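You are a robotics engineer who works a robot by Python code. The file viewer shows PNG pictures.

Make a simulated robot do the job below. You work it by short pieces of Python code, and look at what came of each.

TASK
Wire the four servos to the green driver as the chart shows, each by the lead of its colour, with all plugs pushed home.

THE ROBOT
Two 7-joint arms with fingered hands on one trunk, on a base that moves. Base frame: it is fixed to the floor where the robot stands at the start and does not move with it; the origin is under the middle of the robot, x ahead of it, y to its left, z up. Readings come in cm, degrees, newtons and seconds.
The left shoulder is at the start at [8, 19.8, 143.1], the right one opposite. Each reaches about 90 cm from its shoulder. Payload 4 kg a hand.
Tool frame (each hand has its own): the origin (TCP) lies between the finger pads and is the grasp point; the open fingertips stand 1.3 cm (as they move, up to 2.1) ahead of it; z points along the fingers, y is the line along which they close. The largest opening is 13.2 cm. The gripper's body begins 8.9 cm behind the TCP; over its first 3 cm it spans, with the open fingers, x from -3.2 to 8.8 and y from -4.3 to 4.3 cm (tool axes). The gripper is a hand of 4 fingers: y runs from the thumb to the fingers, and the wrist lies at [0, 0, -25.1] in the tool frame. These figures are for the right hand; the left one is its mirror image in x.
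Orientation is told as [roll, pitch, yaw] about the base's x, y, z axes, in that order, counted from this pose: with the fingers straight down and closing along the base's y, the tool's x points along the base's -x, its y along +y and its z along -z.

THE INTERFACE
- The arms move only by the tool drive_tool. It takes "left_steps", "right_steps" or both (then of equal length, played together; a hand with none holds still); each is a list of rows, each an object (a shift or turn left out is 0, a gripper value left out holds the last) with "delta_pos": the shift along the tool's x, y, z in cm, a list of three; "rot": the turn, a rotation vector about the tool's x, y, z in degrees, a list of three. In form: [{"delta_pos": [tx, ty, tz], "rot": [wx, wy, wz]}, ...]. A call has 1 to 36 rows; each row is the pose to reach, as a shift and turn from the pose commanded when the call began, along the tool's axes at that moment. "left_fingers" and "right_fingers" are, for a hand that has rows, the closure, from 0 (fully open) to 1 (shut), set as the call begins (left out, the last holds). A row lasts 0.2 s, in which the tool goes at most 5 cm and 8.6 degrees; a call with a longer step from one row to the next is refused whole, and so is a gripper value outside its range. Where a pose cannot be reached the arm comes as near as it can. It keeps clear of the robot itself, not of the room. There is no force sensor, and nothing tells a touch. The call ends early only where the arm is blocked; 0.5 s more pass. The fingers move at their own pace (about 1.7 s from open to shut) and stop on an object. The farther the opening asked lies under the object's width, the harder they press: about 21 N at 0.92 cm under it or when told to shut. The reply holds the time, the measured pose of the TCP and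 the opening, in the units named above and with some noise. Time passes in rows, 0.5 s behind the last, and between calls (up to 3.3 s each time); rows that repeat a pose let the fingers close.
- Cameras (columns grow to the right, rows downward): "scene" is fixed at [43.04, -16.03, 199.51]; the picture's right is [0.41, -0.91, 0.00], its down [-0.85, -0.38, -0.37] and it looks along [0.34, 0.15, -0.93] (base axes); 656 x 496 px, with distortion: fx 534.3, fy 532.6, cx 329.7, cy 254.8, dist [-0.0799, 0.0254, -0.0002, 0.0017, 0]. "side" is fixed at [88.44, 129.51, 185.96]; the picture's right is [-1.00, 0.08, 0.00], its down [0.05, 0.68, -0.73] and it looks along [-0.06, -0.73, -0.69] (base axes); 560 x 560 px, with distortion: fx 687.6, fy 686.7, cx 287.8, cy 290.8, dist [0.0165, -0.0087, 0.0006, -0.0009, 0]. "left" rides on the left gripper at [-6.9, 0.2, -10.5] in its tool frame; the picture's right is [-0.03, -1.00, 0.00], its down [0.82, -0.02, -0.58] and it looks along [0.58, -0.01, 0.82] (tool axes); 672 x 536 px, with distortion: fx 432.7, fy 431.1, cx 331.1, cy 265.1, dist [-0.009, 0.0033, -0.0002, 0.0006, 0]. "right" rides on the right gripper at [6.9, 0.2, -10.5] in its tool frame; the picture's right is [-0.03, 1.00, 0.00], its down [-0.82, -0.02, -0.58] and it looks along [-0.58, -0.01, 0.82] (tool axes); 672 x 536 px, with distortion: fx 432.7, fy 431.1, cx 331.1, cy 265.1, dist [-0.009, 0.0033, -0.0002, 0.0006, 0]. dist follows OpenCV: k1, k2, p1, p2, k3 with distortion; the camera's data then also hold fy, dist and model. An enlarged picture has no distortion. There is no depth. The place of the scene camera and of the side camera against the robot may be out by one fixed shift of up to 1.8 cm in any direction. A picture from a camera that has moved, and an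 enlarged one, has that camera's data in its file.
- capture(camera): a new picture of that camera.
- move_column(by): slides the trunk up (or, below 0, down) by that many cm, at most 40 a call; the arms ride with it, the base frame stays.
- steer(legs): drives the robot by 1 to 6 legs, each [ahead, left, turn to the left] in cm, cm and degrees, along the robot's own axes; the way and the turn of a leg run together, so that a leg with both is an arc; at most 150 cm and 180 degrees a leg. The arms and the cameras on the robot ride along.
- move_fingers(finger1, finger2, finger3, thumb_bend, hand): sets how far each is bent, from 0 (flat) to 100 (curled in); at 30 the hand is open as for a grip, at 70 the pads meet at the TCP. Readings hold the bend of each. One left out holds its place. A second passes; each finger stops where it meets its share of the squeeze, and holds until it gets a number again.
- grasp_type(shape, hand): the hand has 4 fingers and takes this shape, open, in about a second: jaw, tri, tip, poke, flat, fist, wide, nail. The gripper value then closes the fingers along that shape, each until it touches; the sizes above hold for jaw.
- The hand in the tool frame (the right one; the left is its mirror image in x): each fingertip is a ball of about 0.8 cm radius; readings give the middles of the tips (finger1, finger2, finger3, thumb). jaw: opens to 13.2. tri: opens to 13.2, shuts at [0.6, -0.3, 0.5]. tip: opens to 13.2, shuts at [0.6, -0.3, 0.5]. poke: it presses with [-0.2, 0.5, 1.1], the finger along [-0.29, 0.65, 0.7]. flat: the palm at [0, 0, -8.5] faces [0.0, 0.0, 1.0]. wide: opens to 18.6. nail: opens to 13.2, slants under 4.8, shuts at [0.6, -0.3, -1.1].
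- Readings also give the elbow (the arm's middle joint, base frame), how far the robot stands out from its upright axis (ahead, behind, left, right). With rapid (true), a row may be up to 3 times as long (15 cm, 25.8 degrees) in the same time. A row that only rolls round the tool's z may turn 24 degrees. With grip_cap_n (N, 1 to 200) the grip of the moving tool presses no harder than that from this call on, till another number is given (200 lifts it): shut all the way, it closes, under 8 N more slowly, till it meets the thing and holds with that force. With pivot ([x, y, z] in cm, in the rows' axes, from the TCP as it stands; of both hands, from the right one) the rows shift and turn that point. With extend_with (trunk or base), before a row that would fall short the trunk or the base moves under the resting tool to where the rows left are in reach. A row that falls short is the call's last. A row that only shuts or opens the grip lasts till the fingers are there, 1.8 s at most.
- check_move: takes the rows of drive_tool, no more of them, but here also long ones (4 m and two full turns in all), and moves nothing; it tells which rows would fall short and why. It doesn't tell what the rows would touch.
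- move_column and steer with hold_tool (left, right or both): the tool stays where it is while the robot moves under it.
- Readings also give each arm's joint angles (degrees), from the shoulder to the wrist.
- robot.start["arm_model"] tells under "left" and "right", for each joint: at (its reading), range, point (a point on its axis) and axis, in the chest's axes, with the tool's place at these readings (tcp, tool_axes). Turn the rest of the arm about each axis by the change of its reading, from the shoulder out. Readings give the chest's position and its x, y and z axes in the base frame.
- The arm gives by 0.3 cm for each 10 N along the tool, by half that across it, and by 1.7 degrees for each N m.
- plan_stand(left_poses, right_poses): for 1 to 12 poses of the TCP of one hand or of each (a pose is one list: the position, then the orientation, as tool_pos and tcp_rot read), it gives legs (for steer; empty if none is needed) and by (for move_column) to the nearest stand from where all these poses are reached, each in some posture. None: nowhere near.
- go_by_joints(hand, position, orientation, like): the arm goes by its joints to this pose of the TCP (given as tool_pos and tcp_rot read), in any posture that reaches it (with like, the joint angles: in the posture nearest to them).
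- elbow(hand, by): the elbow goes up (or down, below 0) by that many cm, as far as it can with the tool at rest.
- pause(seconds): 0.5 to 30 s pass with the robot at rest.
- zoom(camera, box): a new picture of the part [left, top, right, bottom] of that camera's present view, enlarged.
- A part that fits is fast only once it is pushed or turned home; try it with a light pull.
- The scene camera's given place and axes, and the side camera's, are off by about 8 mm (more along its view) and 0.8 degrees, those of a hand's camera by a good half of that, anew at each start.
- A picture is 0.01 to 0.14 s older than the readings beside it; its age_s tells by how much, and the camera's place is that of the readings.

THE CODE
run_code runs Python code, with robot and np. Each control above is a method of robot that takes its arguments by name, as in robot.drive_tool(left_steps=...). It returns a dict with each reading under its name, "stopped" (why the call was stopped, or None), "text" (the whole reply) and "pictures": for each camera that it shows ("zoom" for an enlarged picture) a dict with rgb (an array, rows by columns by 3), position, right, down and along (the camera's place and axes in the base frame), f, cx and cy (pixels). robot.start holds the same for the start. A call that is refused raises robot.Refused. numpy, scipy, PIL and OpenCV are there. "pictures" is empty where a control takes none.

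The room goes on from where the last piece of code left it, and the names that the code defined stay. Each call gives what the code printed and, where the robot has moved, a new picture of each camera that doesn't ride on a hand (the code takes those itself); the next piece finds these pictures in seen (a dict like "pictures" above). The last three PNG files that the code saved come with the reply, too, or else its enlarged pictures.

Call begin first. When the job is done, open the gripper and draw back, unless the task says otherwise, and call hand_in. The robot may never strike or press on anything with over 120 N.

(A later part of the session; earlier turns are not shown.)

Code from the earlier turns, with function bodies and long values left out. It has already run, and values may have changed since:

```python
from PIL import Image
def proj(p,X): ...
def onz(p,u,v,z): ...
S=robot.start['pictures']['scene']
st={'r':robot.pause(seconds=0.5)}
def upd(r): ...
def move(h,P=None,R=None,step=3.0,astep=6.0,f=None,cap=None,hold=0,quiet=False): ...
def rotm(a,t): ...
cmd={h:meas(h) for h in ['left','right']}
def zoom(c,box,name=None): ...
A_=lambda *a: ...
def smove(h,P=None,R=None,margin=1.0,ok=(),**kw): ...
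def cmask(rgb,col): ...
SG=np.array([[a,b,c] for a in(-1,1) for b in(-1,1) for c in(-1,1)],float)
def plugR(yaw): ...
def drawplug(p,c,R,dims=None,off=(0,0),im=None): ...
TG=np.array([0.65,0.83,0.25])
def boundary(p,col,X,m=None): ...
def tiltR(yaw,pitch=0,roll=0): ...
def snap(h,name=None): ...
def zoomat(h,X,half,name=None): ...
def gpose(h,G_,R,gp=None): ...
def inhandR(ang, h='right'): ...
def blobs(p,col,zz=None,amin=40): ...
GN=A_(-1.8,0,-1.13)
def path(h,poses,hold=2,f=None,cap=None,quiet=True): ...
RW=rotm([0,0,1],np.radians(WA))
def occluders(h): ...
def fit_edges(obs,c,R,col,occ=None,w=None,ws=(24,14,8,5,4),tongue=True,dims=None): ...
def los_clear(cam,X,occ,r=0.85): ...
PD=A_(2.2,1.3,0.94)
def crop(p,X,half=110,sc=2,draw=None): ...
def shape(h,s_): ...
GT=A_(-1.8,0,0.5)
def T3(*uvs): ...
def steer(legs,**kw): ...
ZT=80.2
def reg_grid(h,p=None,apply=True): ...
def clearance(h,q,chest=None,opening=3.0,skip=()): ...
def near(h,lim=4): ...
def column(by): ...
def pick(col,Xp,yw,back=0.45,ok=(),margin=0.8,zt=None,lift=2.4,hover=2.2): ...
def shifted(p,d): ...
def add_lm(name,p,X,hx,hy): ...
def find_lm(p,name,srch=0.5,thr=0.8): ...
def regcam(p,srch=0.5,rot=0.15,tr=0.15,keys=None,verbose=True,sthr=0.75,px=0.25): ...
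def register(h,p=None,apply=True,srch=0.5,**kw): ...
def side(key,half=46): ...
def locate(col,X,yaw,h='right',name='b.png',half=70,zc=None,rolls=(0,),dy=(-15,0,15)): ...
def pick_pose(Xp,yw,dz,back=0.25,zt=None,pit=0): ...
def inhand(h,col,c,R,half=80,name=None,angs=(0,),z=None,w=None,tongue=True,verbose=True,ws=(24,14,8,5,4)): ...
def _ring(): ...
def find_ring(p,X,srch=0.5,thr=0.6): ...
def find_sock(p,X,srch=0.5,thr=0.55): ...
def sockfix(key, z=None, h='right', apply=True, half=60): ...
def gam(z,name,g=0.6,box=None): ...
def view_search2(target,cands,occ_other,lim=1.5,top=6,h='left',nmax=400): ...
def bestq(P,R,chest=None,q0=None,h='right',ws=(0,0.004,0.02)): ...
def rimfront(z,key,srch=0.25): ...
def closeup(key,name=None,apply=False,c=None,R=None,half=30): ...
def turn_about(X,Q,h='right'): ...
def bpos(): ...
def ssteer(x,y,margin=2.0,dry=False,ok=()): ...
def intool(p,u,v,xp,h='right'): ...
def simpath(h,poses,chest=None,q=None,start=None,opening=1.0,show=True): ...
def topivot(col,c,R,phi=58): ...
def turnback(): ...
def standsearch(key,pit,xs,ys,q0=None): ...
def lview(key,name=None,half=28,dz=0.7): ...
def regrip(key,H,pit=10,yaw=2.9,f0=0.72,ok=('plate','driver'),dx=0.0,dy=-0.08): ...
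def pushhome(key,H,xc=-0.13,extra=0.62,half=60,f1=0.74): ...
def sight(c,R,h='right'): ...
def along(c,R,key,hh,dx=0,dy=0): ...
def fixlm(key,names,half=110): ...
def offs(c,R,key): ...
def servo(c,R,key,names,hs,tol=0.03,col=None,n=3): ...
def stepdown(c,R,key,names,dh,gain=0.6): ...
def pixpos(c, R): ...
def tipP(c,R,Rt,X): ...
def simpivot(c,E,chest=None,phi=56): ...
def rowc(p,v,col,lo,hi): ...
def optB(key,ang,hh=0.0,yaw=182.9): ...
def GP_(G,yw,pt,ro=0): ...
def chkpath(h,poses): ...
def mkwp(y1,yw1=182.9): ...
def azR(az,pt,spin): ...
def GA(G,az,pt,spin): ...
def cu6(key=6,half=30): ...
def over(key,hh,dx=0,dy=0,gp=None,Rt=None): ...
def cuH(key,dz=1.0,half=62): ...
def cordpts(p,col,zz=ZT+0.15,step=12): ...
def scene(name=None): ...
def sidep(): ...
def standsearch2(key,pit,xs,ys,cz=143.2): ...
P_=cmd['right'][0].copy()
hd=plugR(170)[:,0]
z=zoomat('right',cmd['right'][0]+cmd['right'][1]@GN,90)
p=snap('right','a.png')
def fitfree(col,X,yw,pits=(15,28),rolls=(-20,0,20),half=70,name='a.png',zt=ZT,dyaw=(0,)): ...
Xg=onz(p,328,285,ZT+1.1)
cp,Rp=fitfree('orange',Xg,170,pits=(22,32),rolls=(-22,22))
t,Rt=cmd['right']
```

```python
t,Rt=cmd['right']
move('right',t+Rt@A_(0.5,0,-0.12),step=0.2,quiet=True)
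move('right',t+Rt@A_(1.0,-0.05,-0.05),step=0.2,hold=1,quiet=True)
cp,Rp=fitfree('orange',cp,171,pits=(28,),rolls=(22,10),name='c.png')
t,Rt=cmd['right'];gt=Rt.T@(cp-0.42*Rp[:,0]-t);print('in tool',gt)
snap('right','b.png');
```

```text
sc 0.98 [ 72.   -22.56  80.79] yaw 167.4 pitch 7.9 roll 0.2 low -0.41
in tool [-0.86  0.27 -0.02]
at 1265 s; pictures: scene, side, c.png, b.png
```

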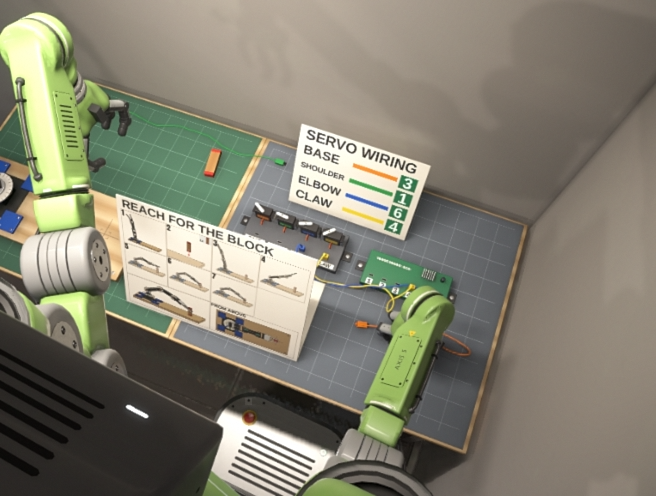

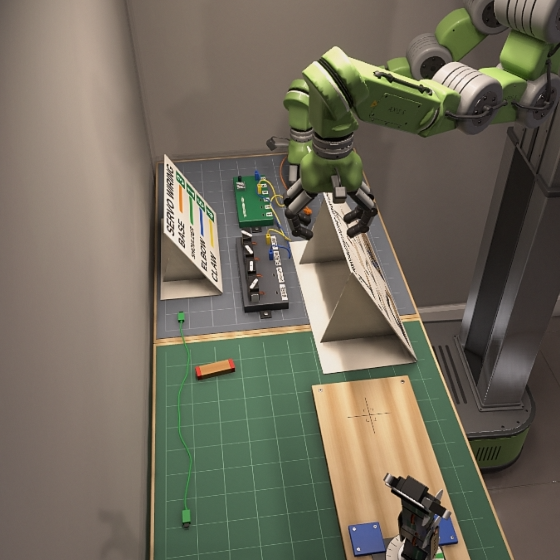

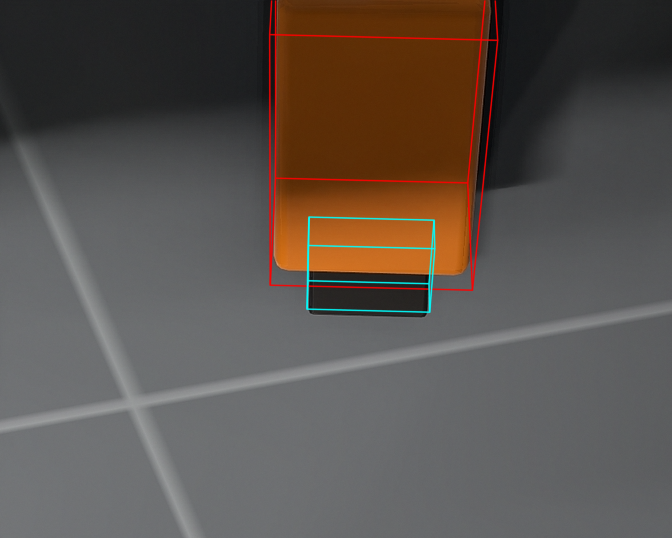

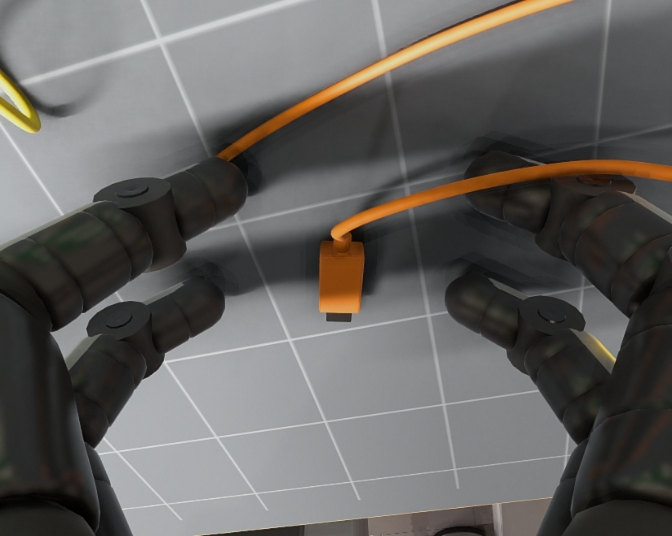

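```python
t,Rt=cmd['right']
move('right',t+Rt@A_(-0.5,0,-0.5),step=0.4,quiet=True)
move('right',t+Rt@A_(-4.0,0,-0.9),step=0.7,hold=1,quiet=True)
snap('right','b.png')
move('right',t+Rt@A_(-3.0,0,-6),step=1.2,hold=1,quiet=True)
move('right',t+Rt@A_(1.0,0,-10),step=1.5,f=0.5,hold=3,quiet=True)
p=snap('right','a.png');reg_grid('right',p);print(blobs(p,'orange'))
```

```text
grid [ 0.01 -0.07  0.08] 15
[(array([ 78.54, -27.64,  80.67]), 92), (array([ 77.13, -34.74,  80.67]), 61), (array([ 72.42, -22.77,  80.67]), 788)]
at 1271 s; pictures: scene, side, b.png, a.png
```

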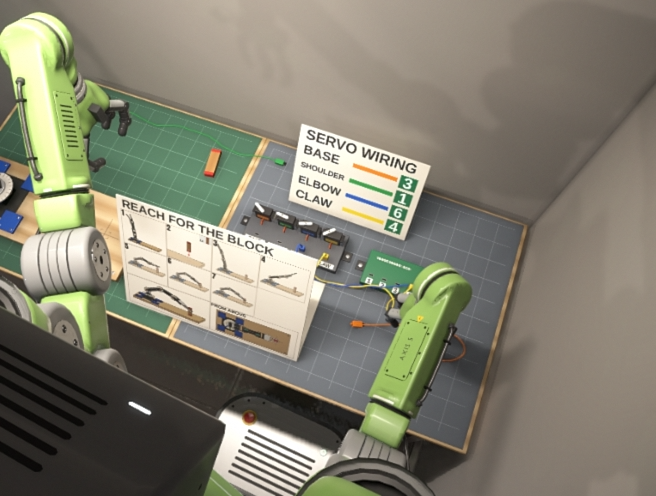

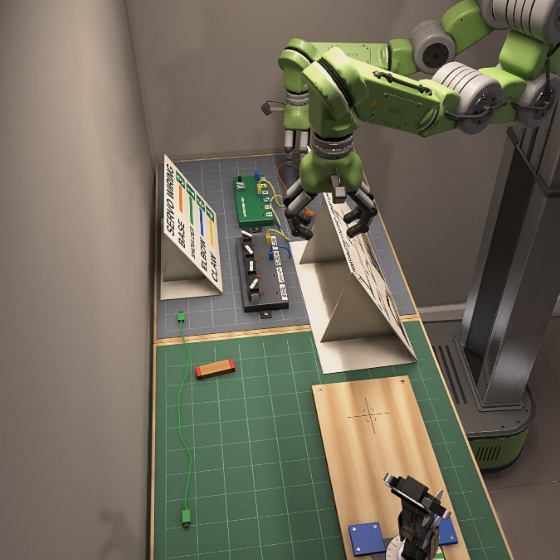

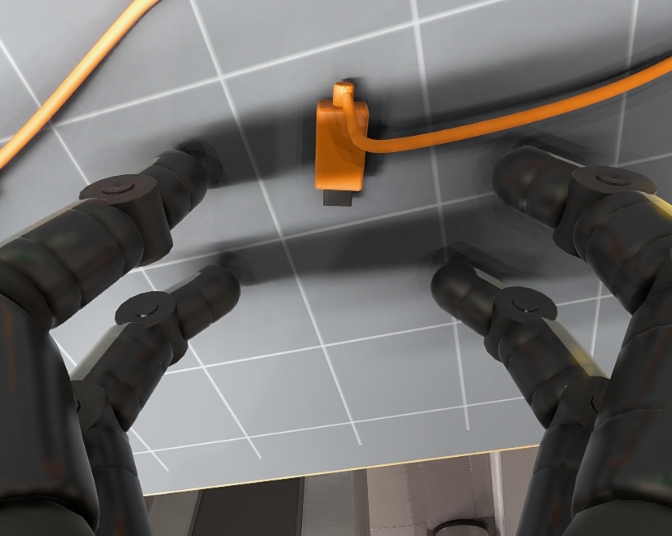

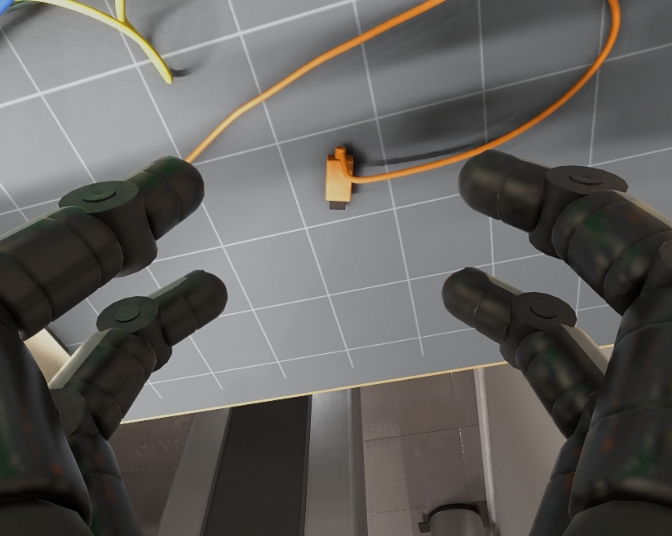

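```python
smove('right',*GP_((69,-12,90),120,0),step=2,quiet=True)
smove('right',*GP_((70,-10,88),100,0),step=2,hold=2)
p=snap('right','a.png');reg_grid('right',p);bl=blobs(p,'orange');print(bl)
Xb=max(bl,key=lambda b:b[1])[0]
z=zoomat('right',Xb,70);gam(z,'b.png',0.7);
```

```text
right [ 69.91 -11.53  86.86] [0.3, 0.2, 99.8] err [-0.4   0.24 -0.01] 0.41 open 6.58 q [-17.5, -28.1, 55.4, 63.5, 143.8, 111.0, -28.5]
grid [-0.07  0.01 -0.13] 7
[(array([ 72.51, -10.78,  80.67]), 2502)]
at 1274 s; pictures: scene, side, a.png, b.png
```

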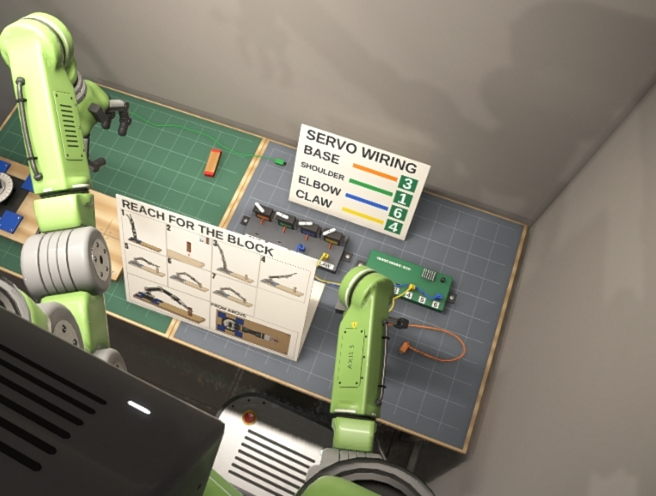

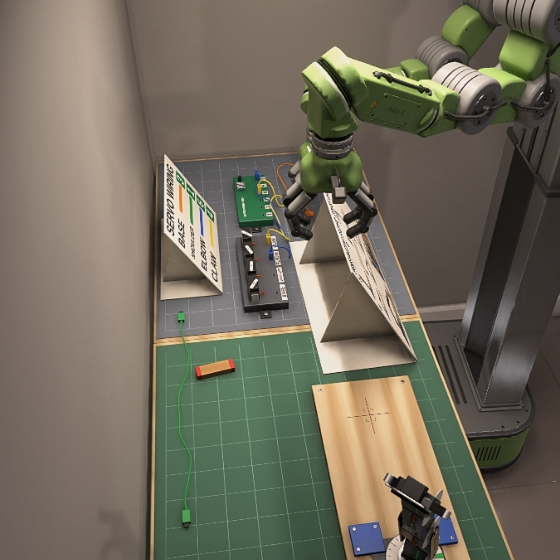

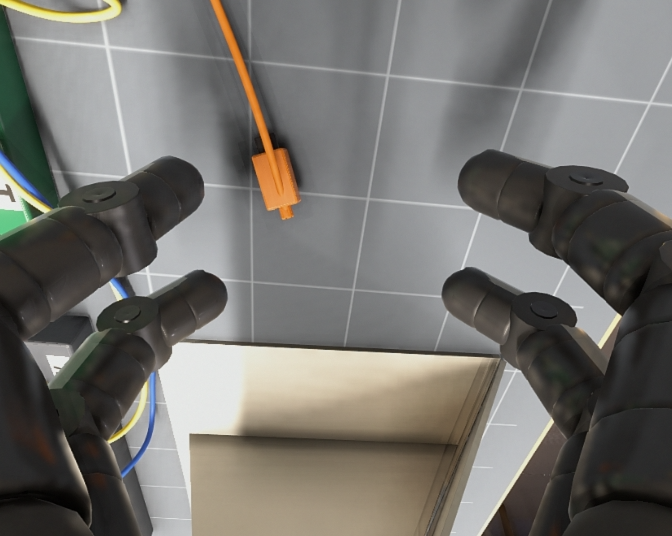

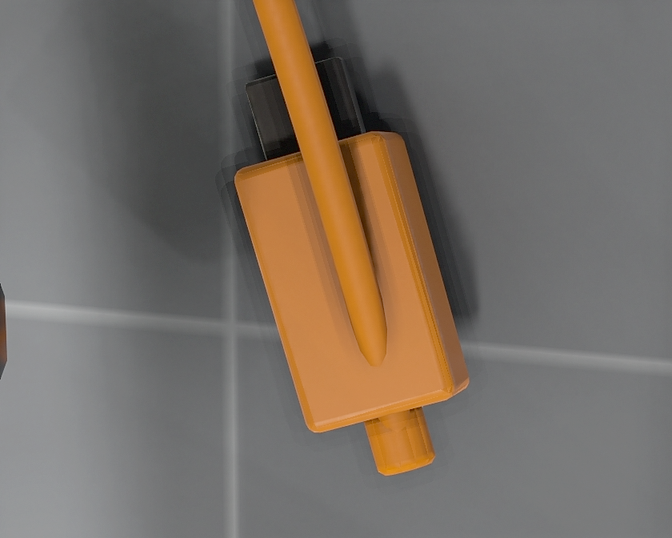

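```python
shape('right','jaw')
Rt=tiltR(100,0)
smove('right',gpose('right',(72.5,-25.5,87),Rt,GT),Rt,f=0.72,step=2,hold=3)
pA=snap('right','a.png');reg_grid('right',pA);pA=snap('right')
smove('right',gpose('right',(74.5,-25.5,87),Rt,GT),Rt,step=2,hold=3,quiet=True)
pB=snap('right','b.png')
def cord_u(p,col,v):
    m=cmask(p['rgb'],col)[v];u=np.where(m)[0]
    return [(g.mean(),len(g)) for g in np.split(u,np.where(np.diff(u)>3)[0]+1) if len(g)>=3]
for v in (60,100,140,180,220): print(v,cord_u(pA,'orange',v),cord_u(pB,'orange',v))
```

```text
right [ 72.48 -27.15  87.65] [0.3, 0.2, 99.9] err [-0.33  0.12  0.15] 0.37 open 3.57 q [9.0, -27.0, 59.8, 57.7, 144.1, 110.4, -54.8]
grid [-0.03 -0.03  0.01] 19
60 [(np.float64(177.0), 9), (np.float64(360.5), 10)] [(np.float64(232.5), 10), (np.float64(415.0), 9)]
100 [(np.float64(183.5), 8), (np.float64(360.0), 9)] [(np.float64(235.5), 10), (np.float64(414.0), 9)]
140 [(np.float64(194.0), 5), (np.float64(356.5), 8)] [(np.float64(242.5), 10), (np.float64(409.0), 9)]
180 [(np.float64(351.0), 9)] [(np.float64(400.0), 5)]
220 [(np.float64(344.0), 7)] [(np.float64(264.0), 3), (np.float64(391.0), 3)]
at 1279 s; pictures: scene, side, a.png, b.png
```

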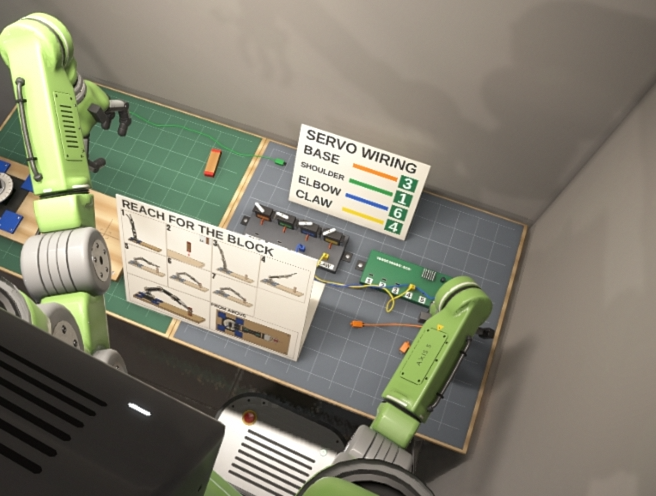

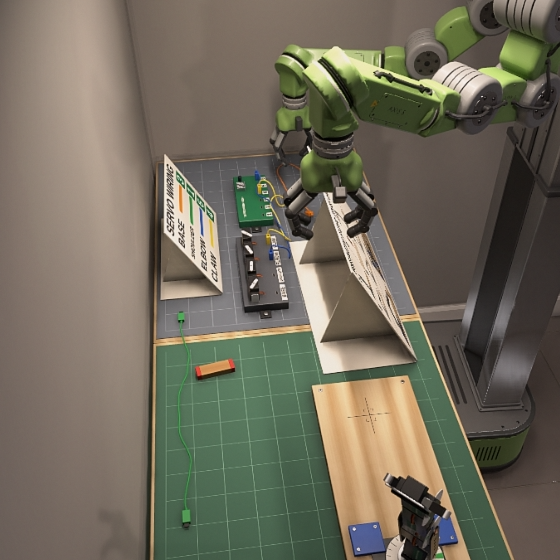

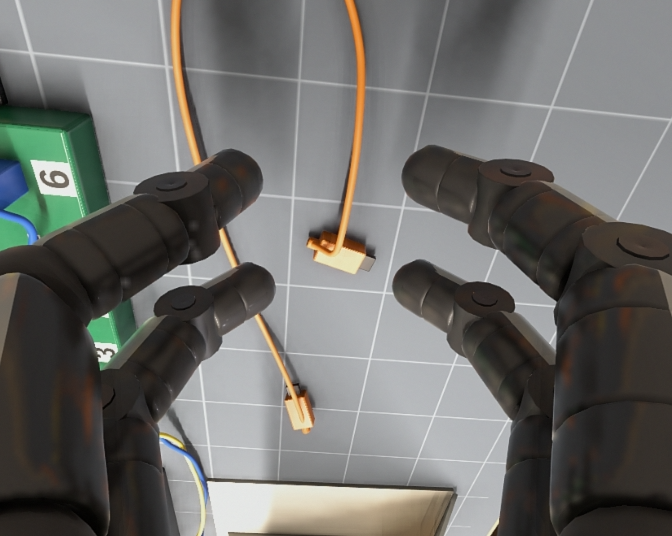

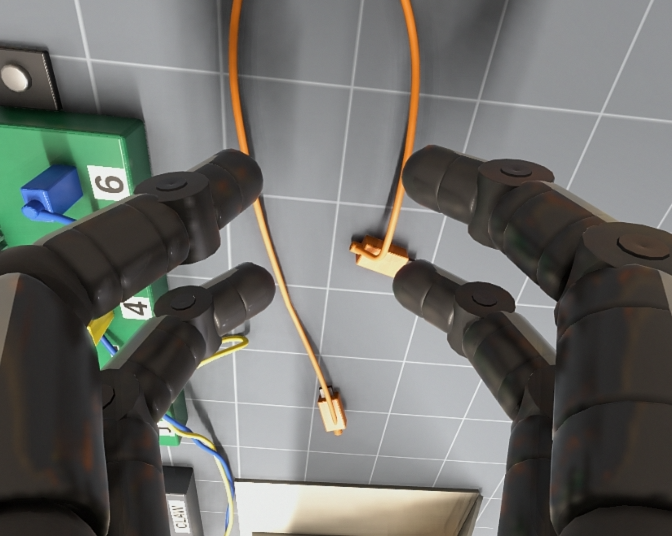

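```python
def cordtri(pA,pB,col,vs,pick_=lambda L:L[-1]):
    out=[]
    for v in vs:
        La=cord_u(pA,col,v)
        if not La: continue
        ua=pick_(La)[0];best=None
        for zz in np.arange(80.0,84,0.02):
            X=onz(pA,ua,v,zz);ub,vb=proj(pB,X)
            if not 0<=vb<535: continue
            Lb=cord_u(pB,col,int(round(vb)))
            if not Lb: continue
            e=abs(pick_(Lb)[0]-ub)
            if best is None or e<best[0]: best=(e,X)
        if best: out.append(best[1]);print(v,best[1].round(2),'h %.2f'%(best[1][2]-ZT),'e %.1f'%best[0])
    return out
o=cordtri(pA,pB,'orange',range(10,230,20))
print();o2=cordtri(pA,pB,'orange',range(10,140,30),lambda L:L[0])
```

```text
10 [ 72.89 -32.47  80.42] h 0.22 e 0.0
30 [ 72.64 -31.92  80.68] h 0.48 e 0.0
50 [ 72.42 -31.3   80.64] h 0.44 e 0.0
70 [ 72.23 -30.65  80.58] h 0.38 e 0.0
90 [ 72.14 -30.01  80.84] h 0.64 e 0.0
110 [ 72.06 -29.32  80.96] h 0.76 e 0.0
130 [ 72.02 -28.64  81.22] h 1.02 e 0.0
150 [ 71.94 -27.83  81.18] h 0.98 e 0.0
170 [ 71.85 -26.75  80.6 ] h 0.40 e 0.0
190 [ 71.96 -26.36  81.76] h 1.56 e 0.0
210 [ 71.89 -25.16  81.22] h 1.02 e 0.0

10 [ 78.95 -31.56  80.38] h 0.18 e 0.0
40 [ 79.   -30.6   80.38] h 0.18 e 0.0
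70 [ 78.89 -29.66  80.7 ] h 0.50 e 0.0
100 [ 78.77 -28.57  80.58] h 0.38 e 0.0
130 [ 78.52 -27.44  80.6 ] h 0.40 e 0.0
at 1279 s; pictures: none, as the robot has not moved
```

```python
Rt=tiltR(91,0)
smove('right',gpose('right',(71.95,-26.6,84),Rt,GT),Rt,f=0.82,step=1.5,hold=3,quiet=True)
move('right',gpose('right',(71.95,-26.6,81.08),Rt,GT),Rt,step=0.7,hold=1)
snap('right','c.png')
move('right',f=1.0,cap=6,hold=9,quiet=True);print(st['r']['right_fingertips'])
move('right',gpose('right',(71.95,-25,88),Rt,GT),Rt,step=0.8,hold=4)
snap('right','a.png');zz=zoom('side',[230,110,350,230],'b.png')
```

```text
right [ 71.75 -28.31  81.79] [0.1, 0.0, 91.1] err [-0.23  0.09  0.21] 0.14 open 2.32 q [11.2, -21.9, 49.4, 54.9, 149.5, 99.3, -42.9]
[[1.74, 0.68, 0.76], [-1.76, 0.39, 0.58], [-1.87, -0.6, 0.6], [1.84, -0.27, 0.71]]
right [ 71.81 -26.65  88.62] [0.1, 0.0, 91.1] err [-0.17  0.15  0.12] 0.14 open 0.01 q [8.4, -29.2, 60.1, 61.6, 142.8, 113.2, -46.8]
at 1287 s; pictures: scene, side, c.png, a.png, b.png
```

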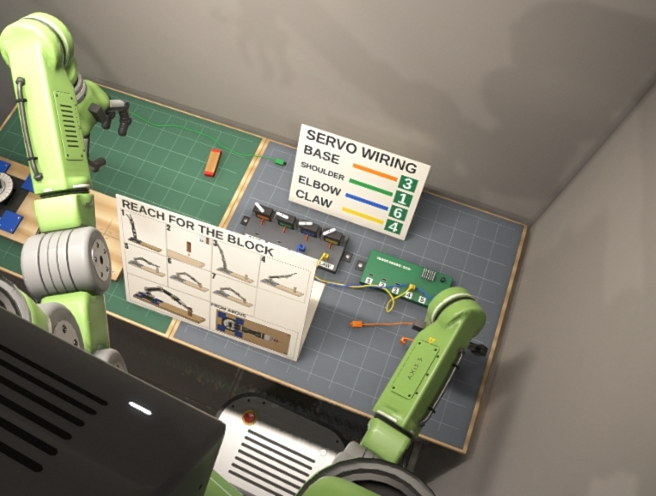

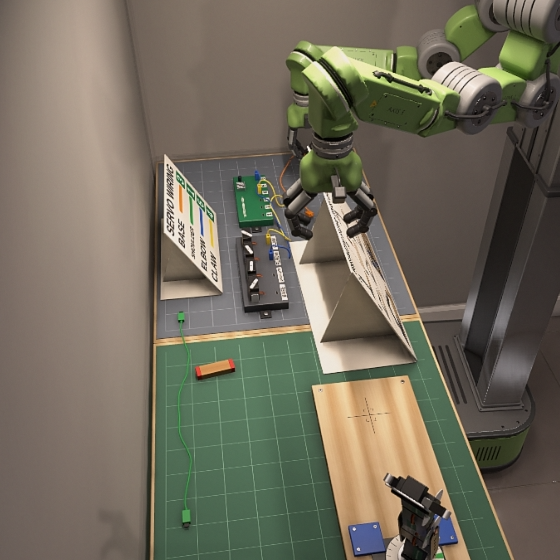

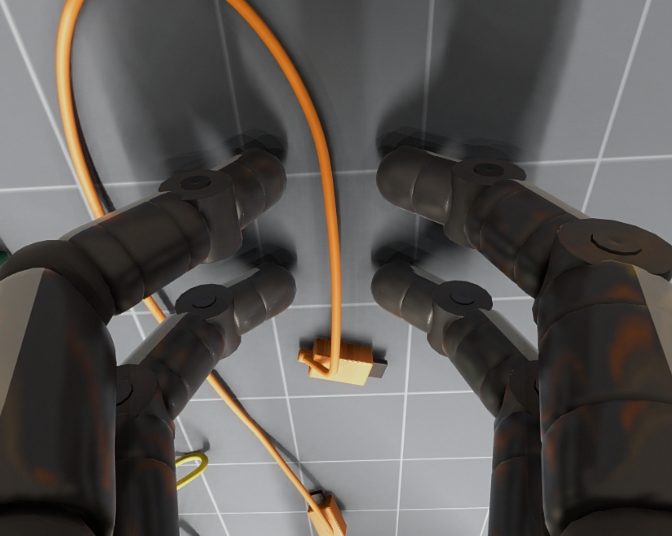

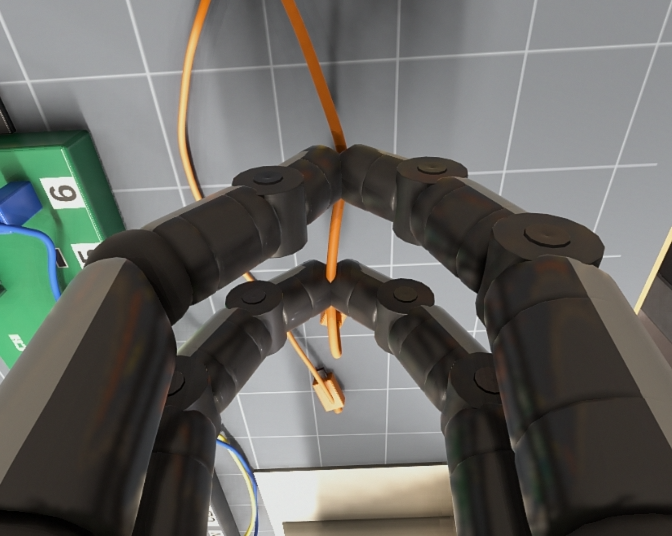

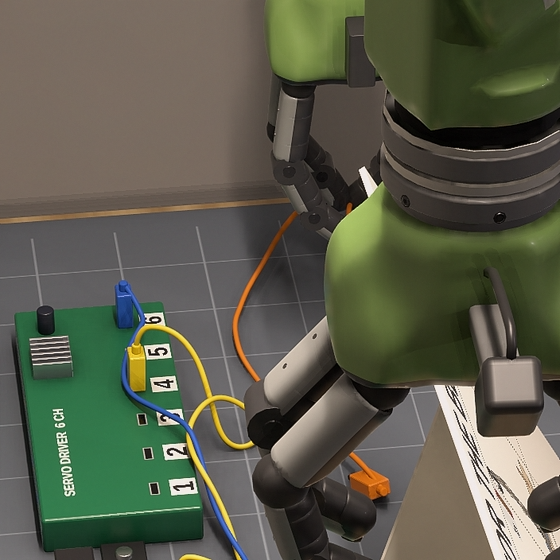

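```python
z=zoom('right',[275,270,395,366],'a.png')
zz=zoom('scene',[380,310,440,355],'b.png')
print(near('left',10),cmd['left'][0])
```

```text
{} [ 75.3   42.09 116.69]
at 1287 s; pictures: a.png, b.png
```

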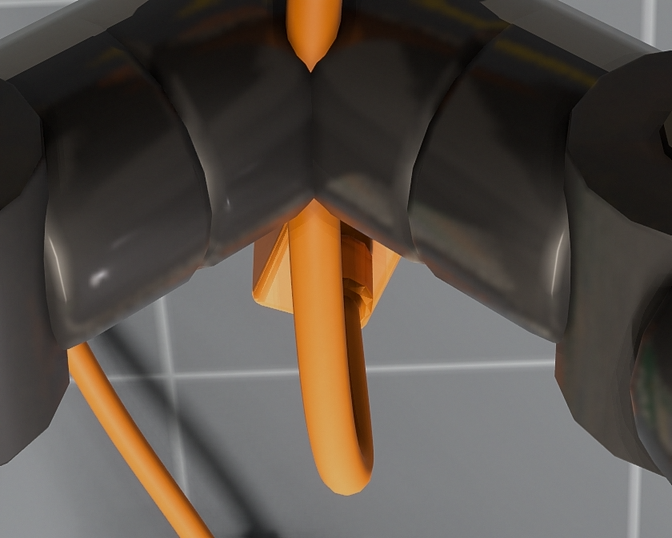

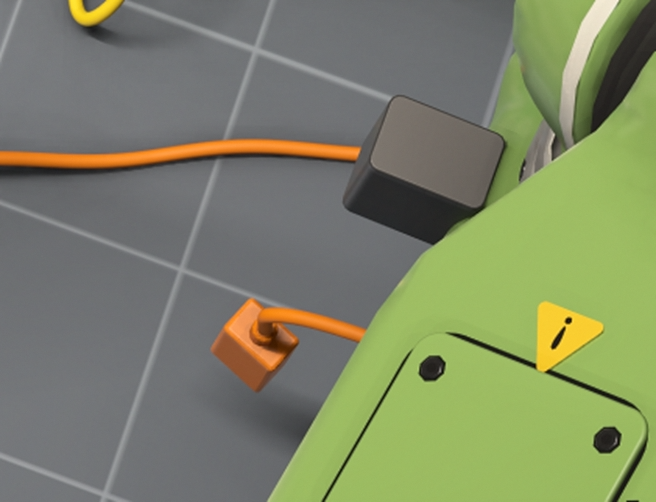

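```python
def GTp(G,yw,pt=0,ro=0):
    Rt=tiltR(yw,pt,ro);return (gpose('right',G,Rt,GT),Rt)
smove('right',*GTp((71,-24,88),130),step=1,astep=4,quiet=True)
smove('right',*GTp((69.5,-22.5,87.5),165),step=1,astep=4,hold=5)
z=zoom('right',[255,250,415,378],'a.png');snap('right','b.png')
u,v=proj(S,A_(65.5,-21.5,84));zz=zoom('scene',[u-30,v-22,u+30,v+22],'c.png')
```

```text
right [ 71.18 -22.92  88.03] [0.1, -0.1, 164.9] err [-0.06  0.05  0.03] 0.17 open 0.01 q [2.0, -34.1, 66.1, 57.8, 144.9, 109.1, -112.1]
at 1293 s; pictures: scene, side, a.png, b.png, c.png
```

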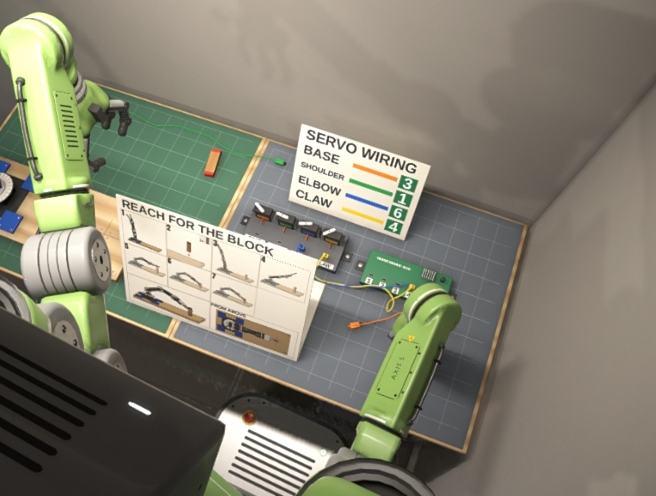

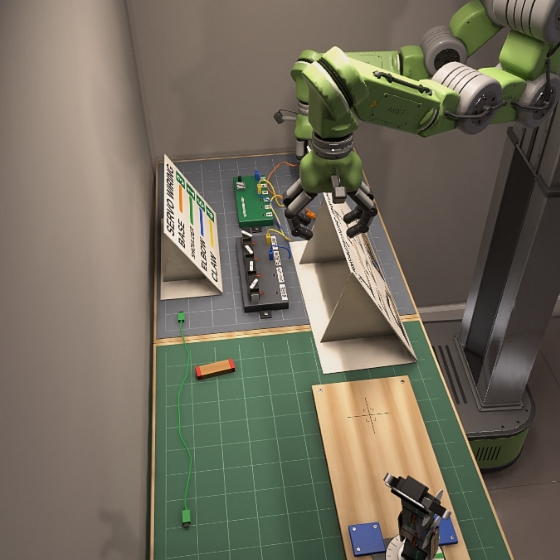

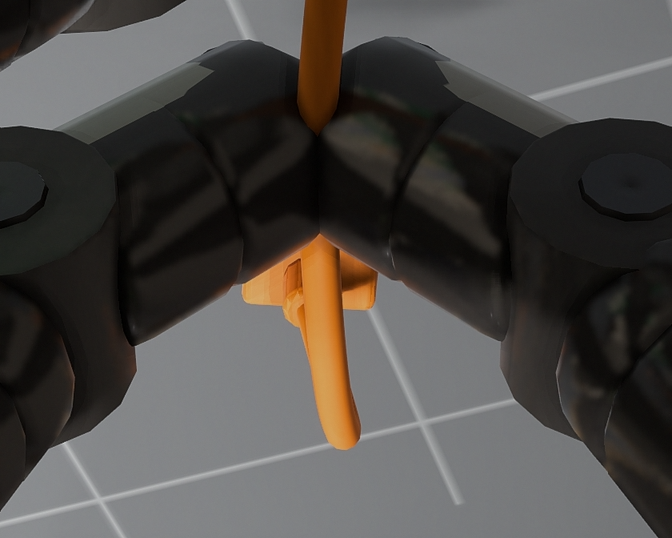

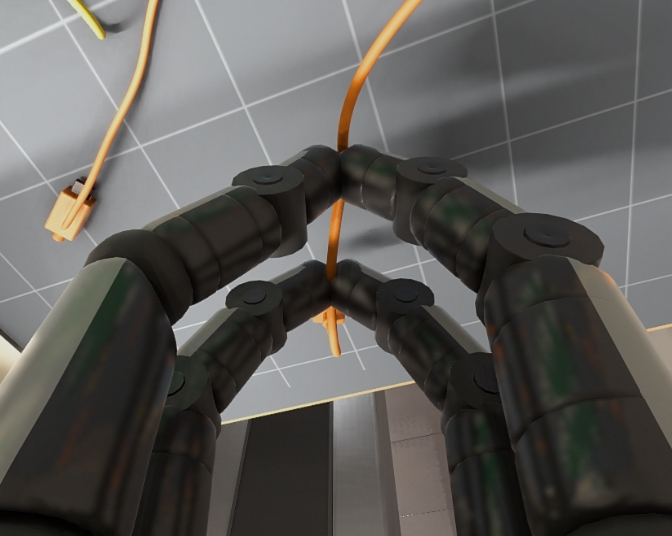

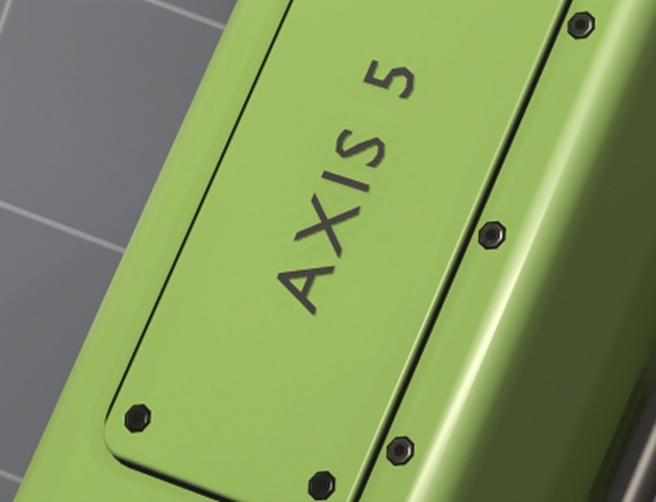

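```python
hd=plugR(165)[:,0];G0=A_(69.5,-22.5,87.5)
poses=[GTp(G0-hd*a+[0,0,-b],165) for a,b in [(0,0.5),(0,1.0),(0.3,1.4),(0.7,1.8),(1.1,2.2),(1.5,2.7),(1.9,3.2),(2.3,3.7),(2.7,4.2),(3.0,4.7),(3.3,5.2),(3.6,5.7),(3.9,6.2)]]
path('right',poses,hold=2)
snap('right','b.png')
move('right',f=0.7,hold=5,quiet=True)
move('right',*GTp(G0-hd*1.0+[0,0,-1.0],165),step=1,hold=2,quiet=True)
p=snap('right','a.png');reg_grid('right',p);print(blobs(p,'orange'))
```

```text
grid [0.1  0.07 0.07] 8
[(array([ 76.16, -28.21,  80.67]), 272), (array([ 75.04, -27.31,  80.67]), 356), (array([ 77.99, -16.46,  80.67]), 125), (array([ 69.18, -21.97,  80.67]), 455)]
at 1300 s; pictures: scene, side, b.png, a.png
```

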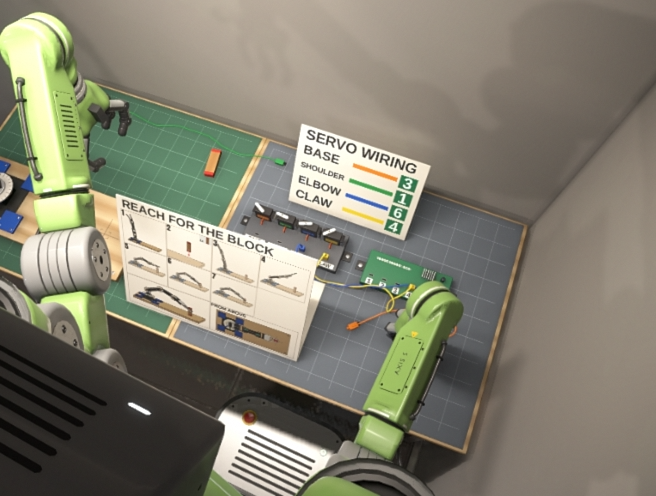

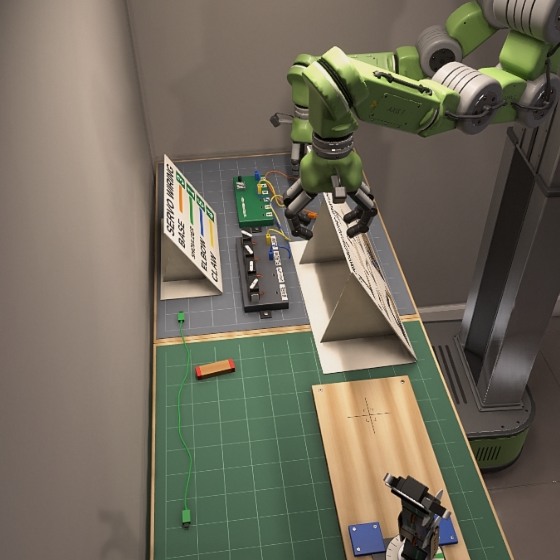

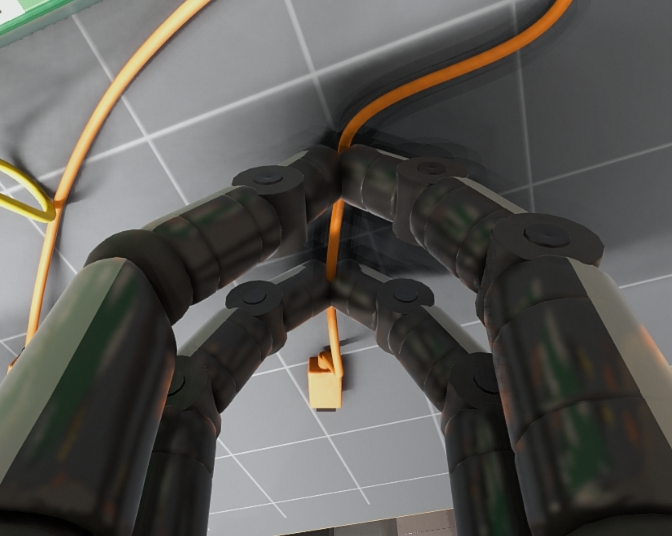

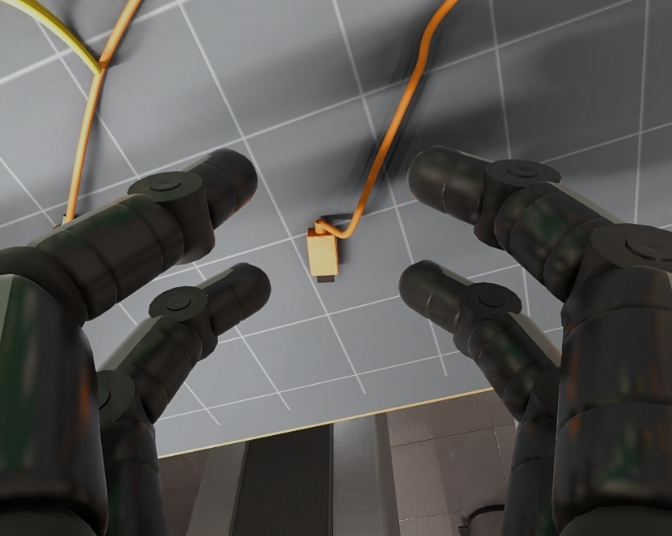

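```python
X,yw=locate('orange',A_(69.0,-21.95,ZT+.47),165,half=50)
move('right',cmd['right'][0]+[0,0,1],quiet=True)
shape('right','nail')
P_,Rt=pick_pose(X,yw,2.2,0.45)
smove('right',P_+Rt[:,1]*0.5,Rt,f=0.66,hold=7,step=1.5,ok=('table',))
p=snap('right','a.png');print(st['r']['right_fingertips'])
X,yw=locate('orange',X,yw)
```

```text
locate score 0.82 [ 68.12 -21.48  80.66] yaw 167.5 roll 1.0 pitch -0.1
right [ 70.04 -22.38  82.01] [0.0, 0.0, 167.5] err [-0.17  0.07  0.12] 0.02 open 4.38 q [1.5, -30.9, 58.5, 53.1, 150.7, 96.7, -108.4]
   near {'table': (2.2, 'finger')}
[[1.76, 2.99, -1.1], [-1.8, 2.98, -1.17], [-1.87, -3.02, -1.1], [1.87, -3.0, -1.11]]
locate score 0.85 [ 68.15 -21.47  80.64] yaw 167.1 roll -1.3 pitch -0.2
at 1304 s; pictures: scene, side, a.png, b.png
```

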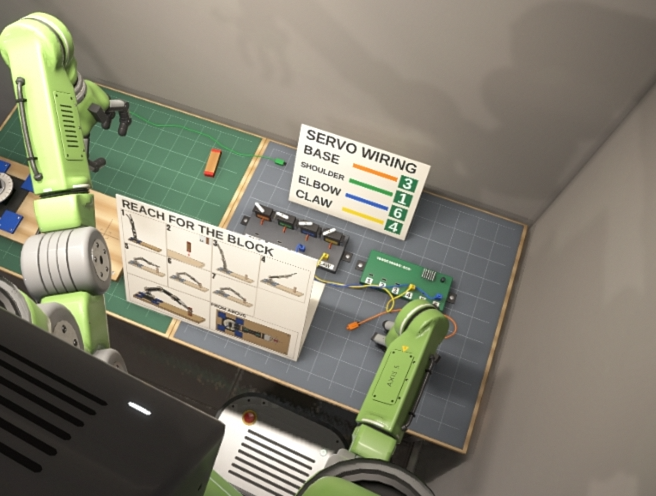

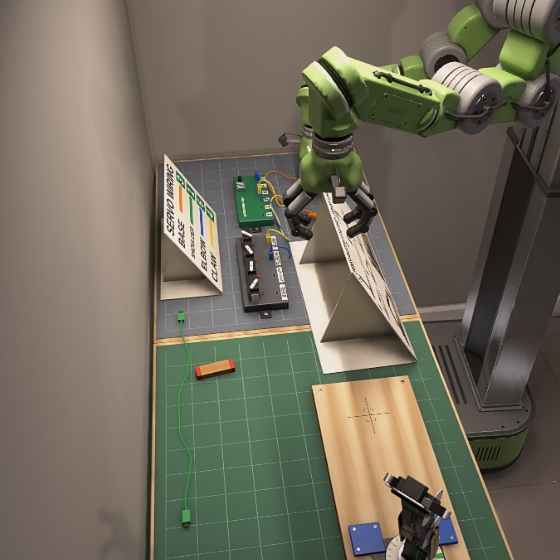

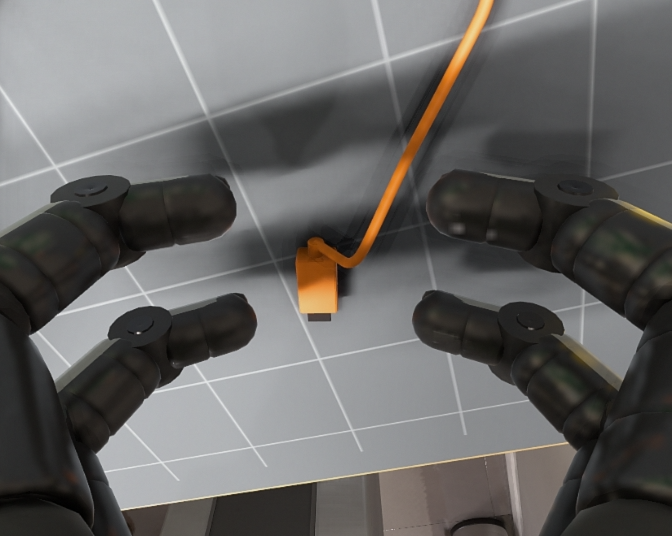

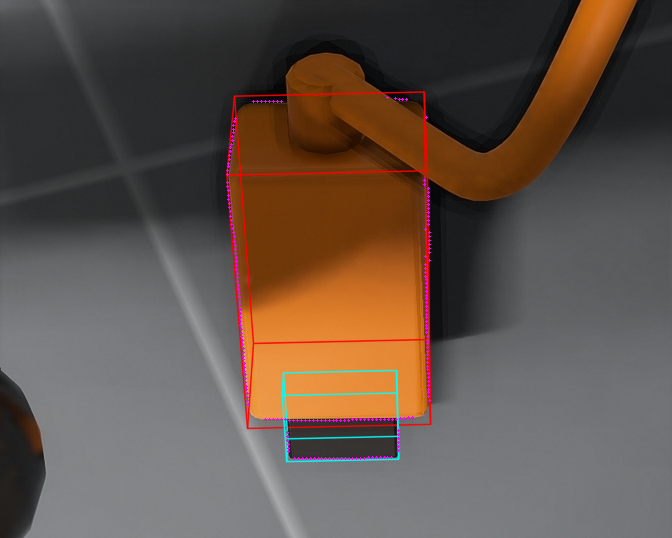

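```python
P_,Rt=pick_pose(X,yw,1.5,0.45)
move('right',P_+Rt[:,1]*1.1,Rt,step=0.7,quiet=True)
P_,Rt=pick_pose(X,yw,0.15,0.45)
move('right',P_+Rt[:,1]*1.1,Rt,step=0.5,hold=1,quiet=True)
move('right',P_,Rt,step=0.3,hold=1,quiet=True)
move('right',f=0.82,hold=5,quiet=True)
p=snap('right','a.png');print(st['r']['right_fingertips'])
X,yw=locate('orange',X,yw)
```

```text
[[1.85, 2.04, -1.13], [-1.79, 1.87, -1.14], [-1.8, -2.0, -1.12], [1.87, -1.98, -1.13]]
locate score 0.89 [ 68.17 -21.53  80.64] yaw 167.9 roll -0.1 pitch -0.3
at 1309 s; pictures: scene, side, a.png, b.png
```

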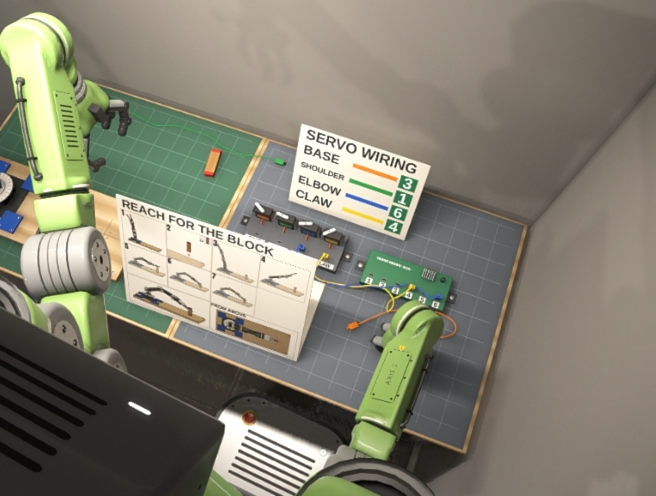

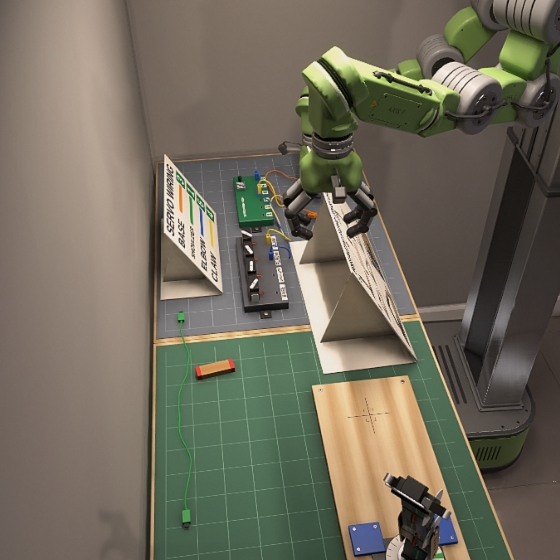

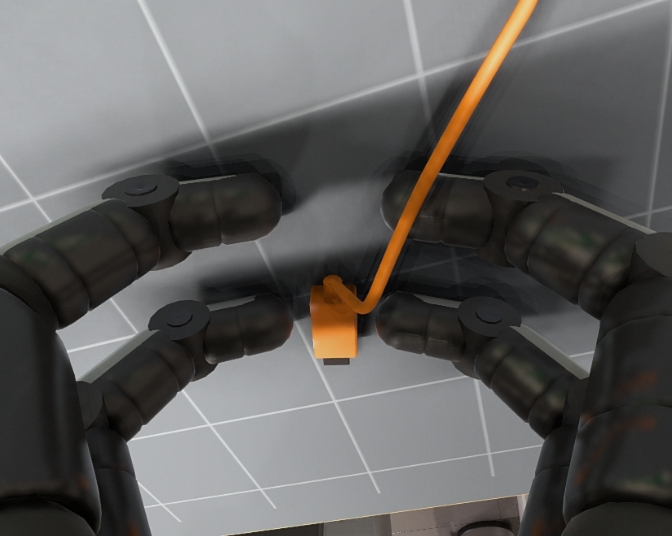

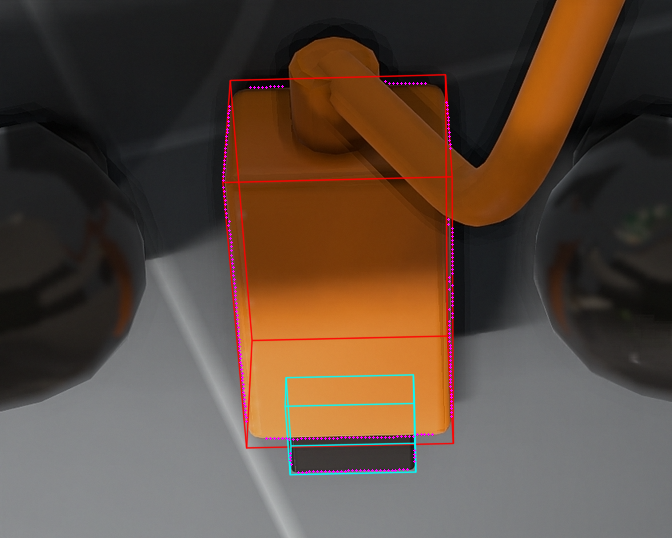

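```python
move('right',*pick_pose(X,yw,0,0.5),step=0.3,hold=2)
move('right',f=0.96,cap=5,hold=10,quiet=True);print(st['r']['right_fingertips'])
move('right',cmd['right'][0]+[0,0,2.4],step=0.8,hold=2,quiet=True)
ch,Rh=inhand('right','orange',GN+[-0.5,0,0.3],inhandR(180),name='b.png',angs=(-6,0,6))[:2]
p=snap('right','a.png')
```

```text
right [ 70.14 -22.05  79.87] [0.1, -0.1, 167.9] err [-0.28 -0.03  0.18] 0.14 open 2.36 q [0.6, -27.5, 54.5, 50.6, 152.3, 93.0, -106.4]
[[1.81, 1.15, -1.16], [-1.77, 1.19, -1.03], [-1.82, -1.27, -0.98], [1.83, -1.12, -1.09]]
score 0.96 rel grip [ 0.65  0.08 -0.31] centre [-2.44  0.04 -0.69] ang 0.5 side -0.2 twist -0.4 tip [-4.19  0.03 -0.68]
at 1314 s; pictures: scene, side, b.png, a.png
```

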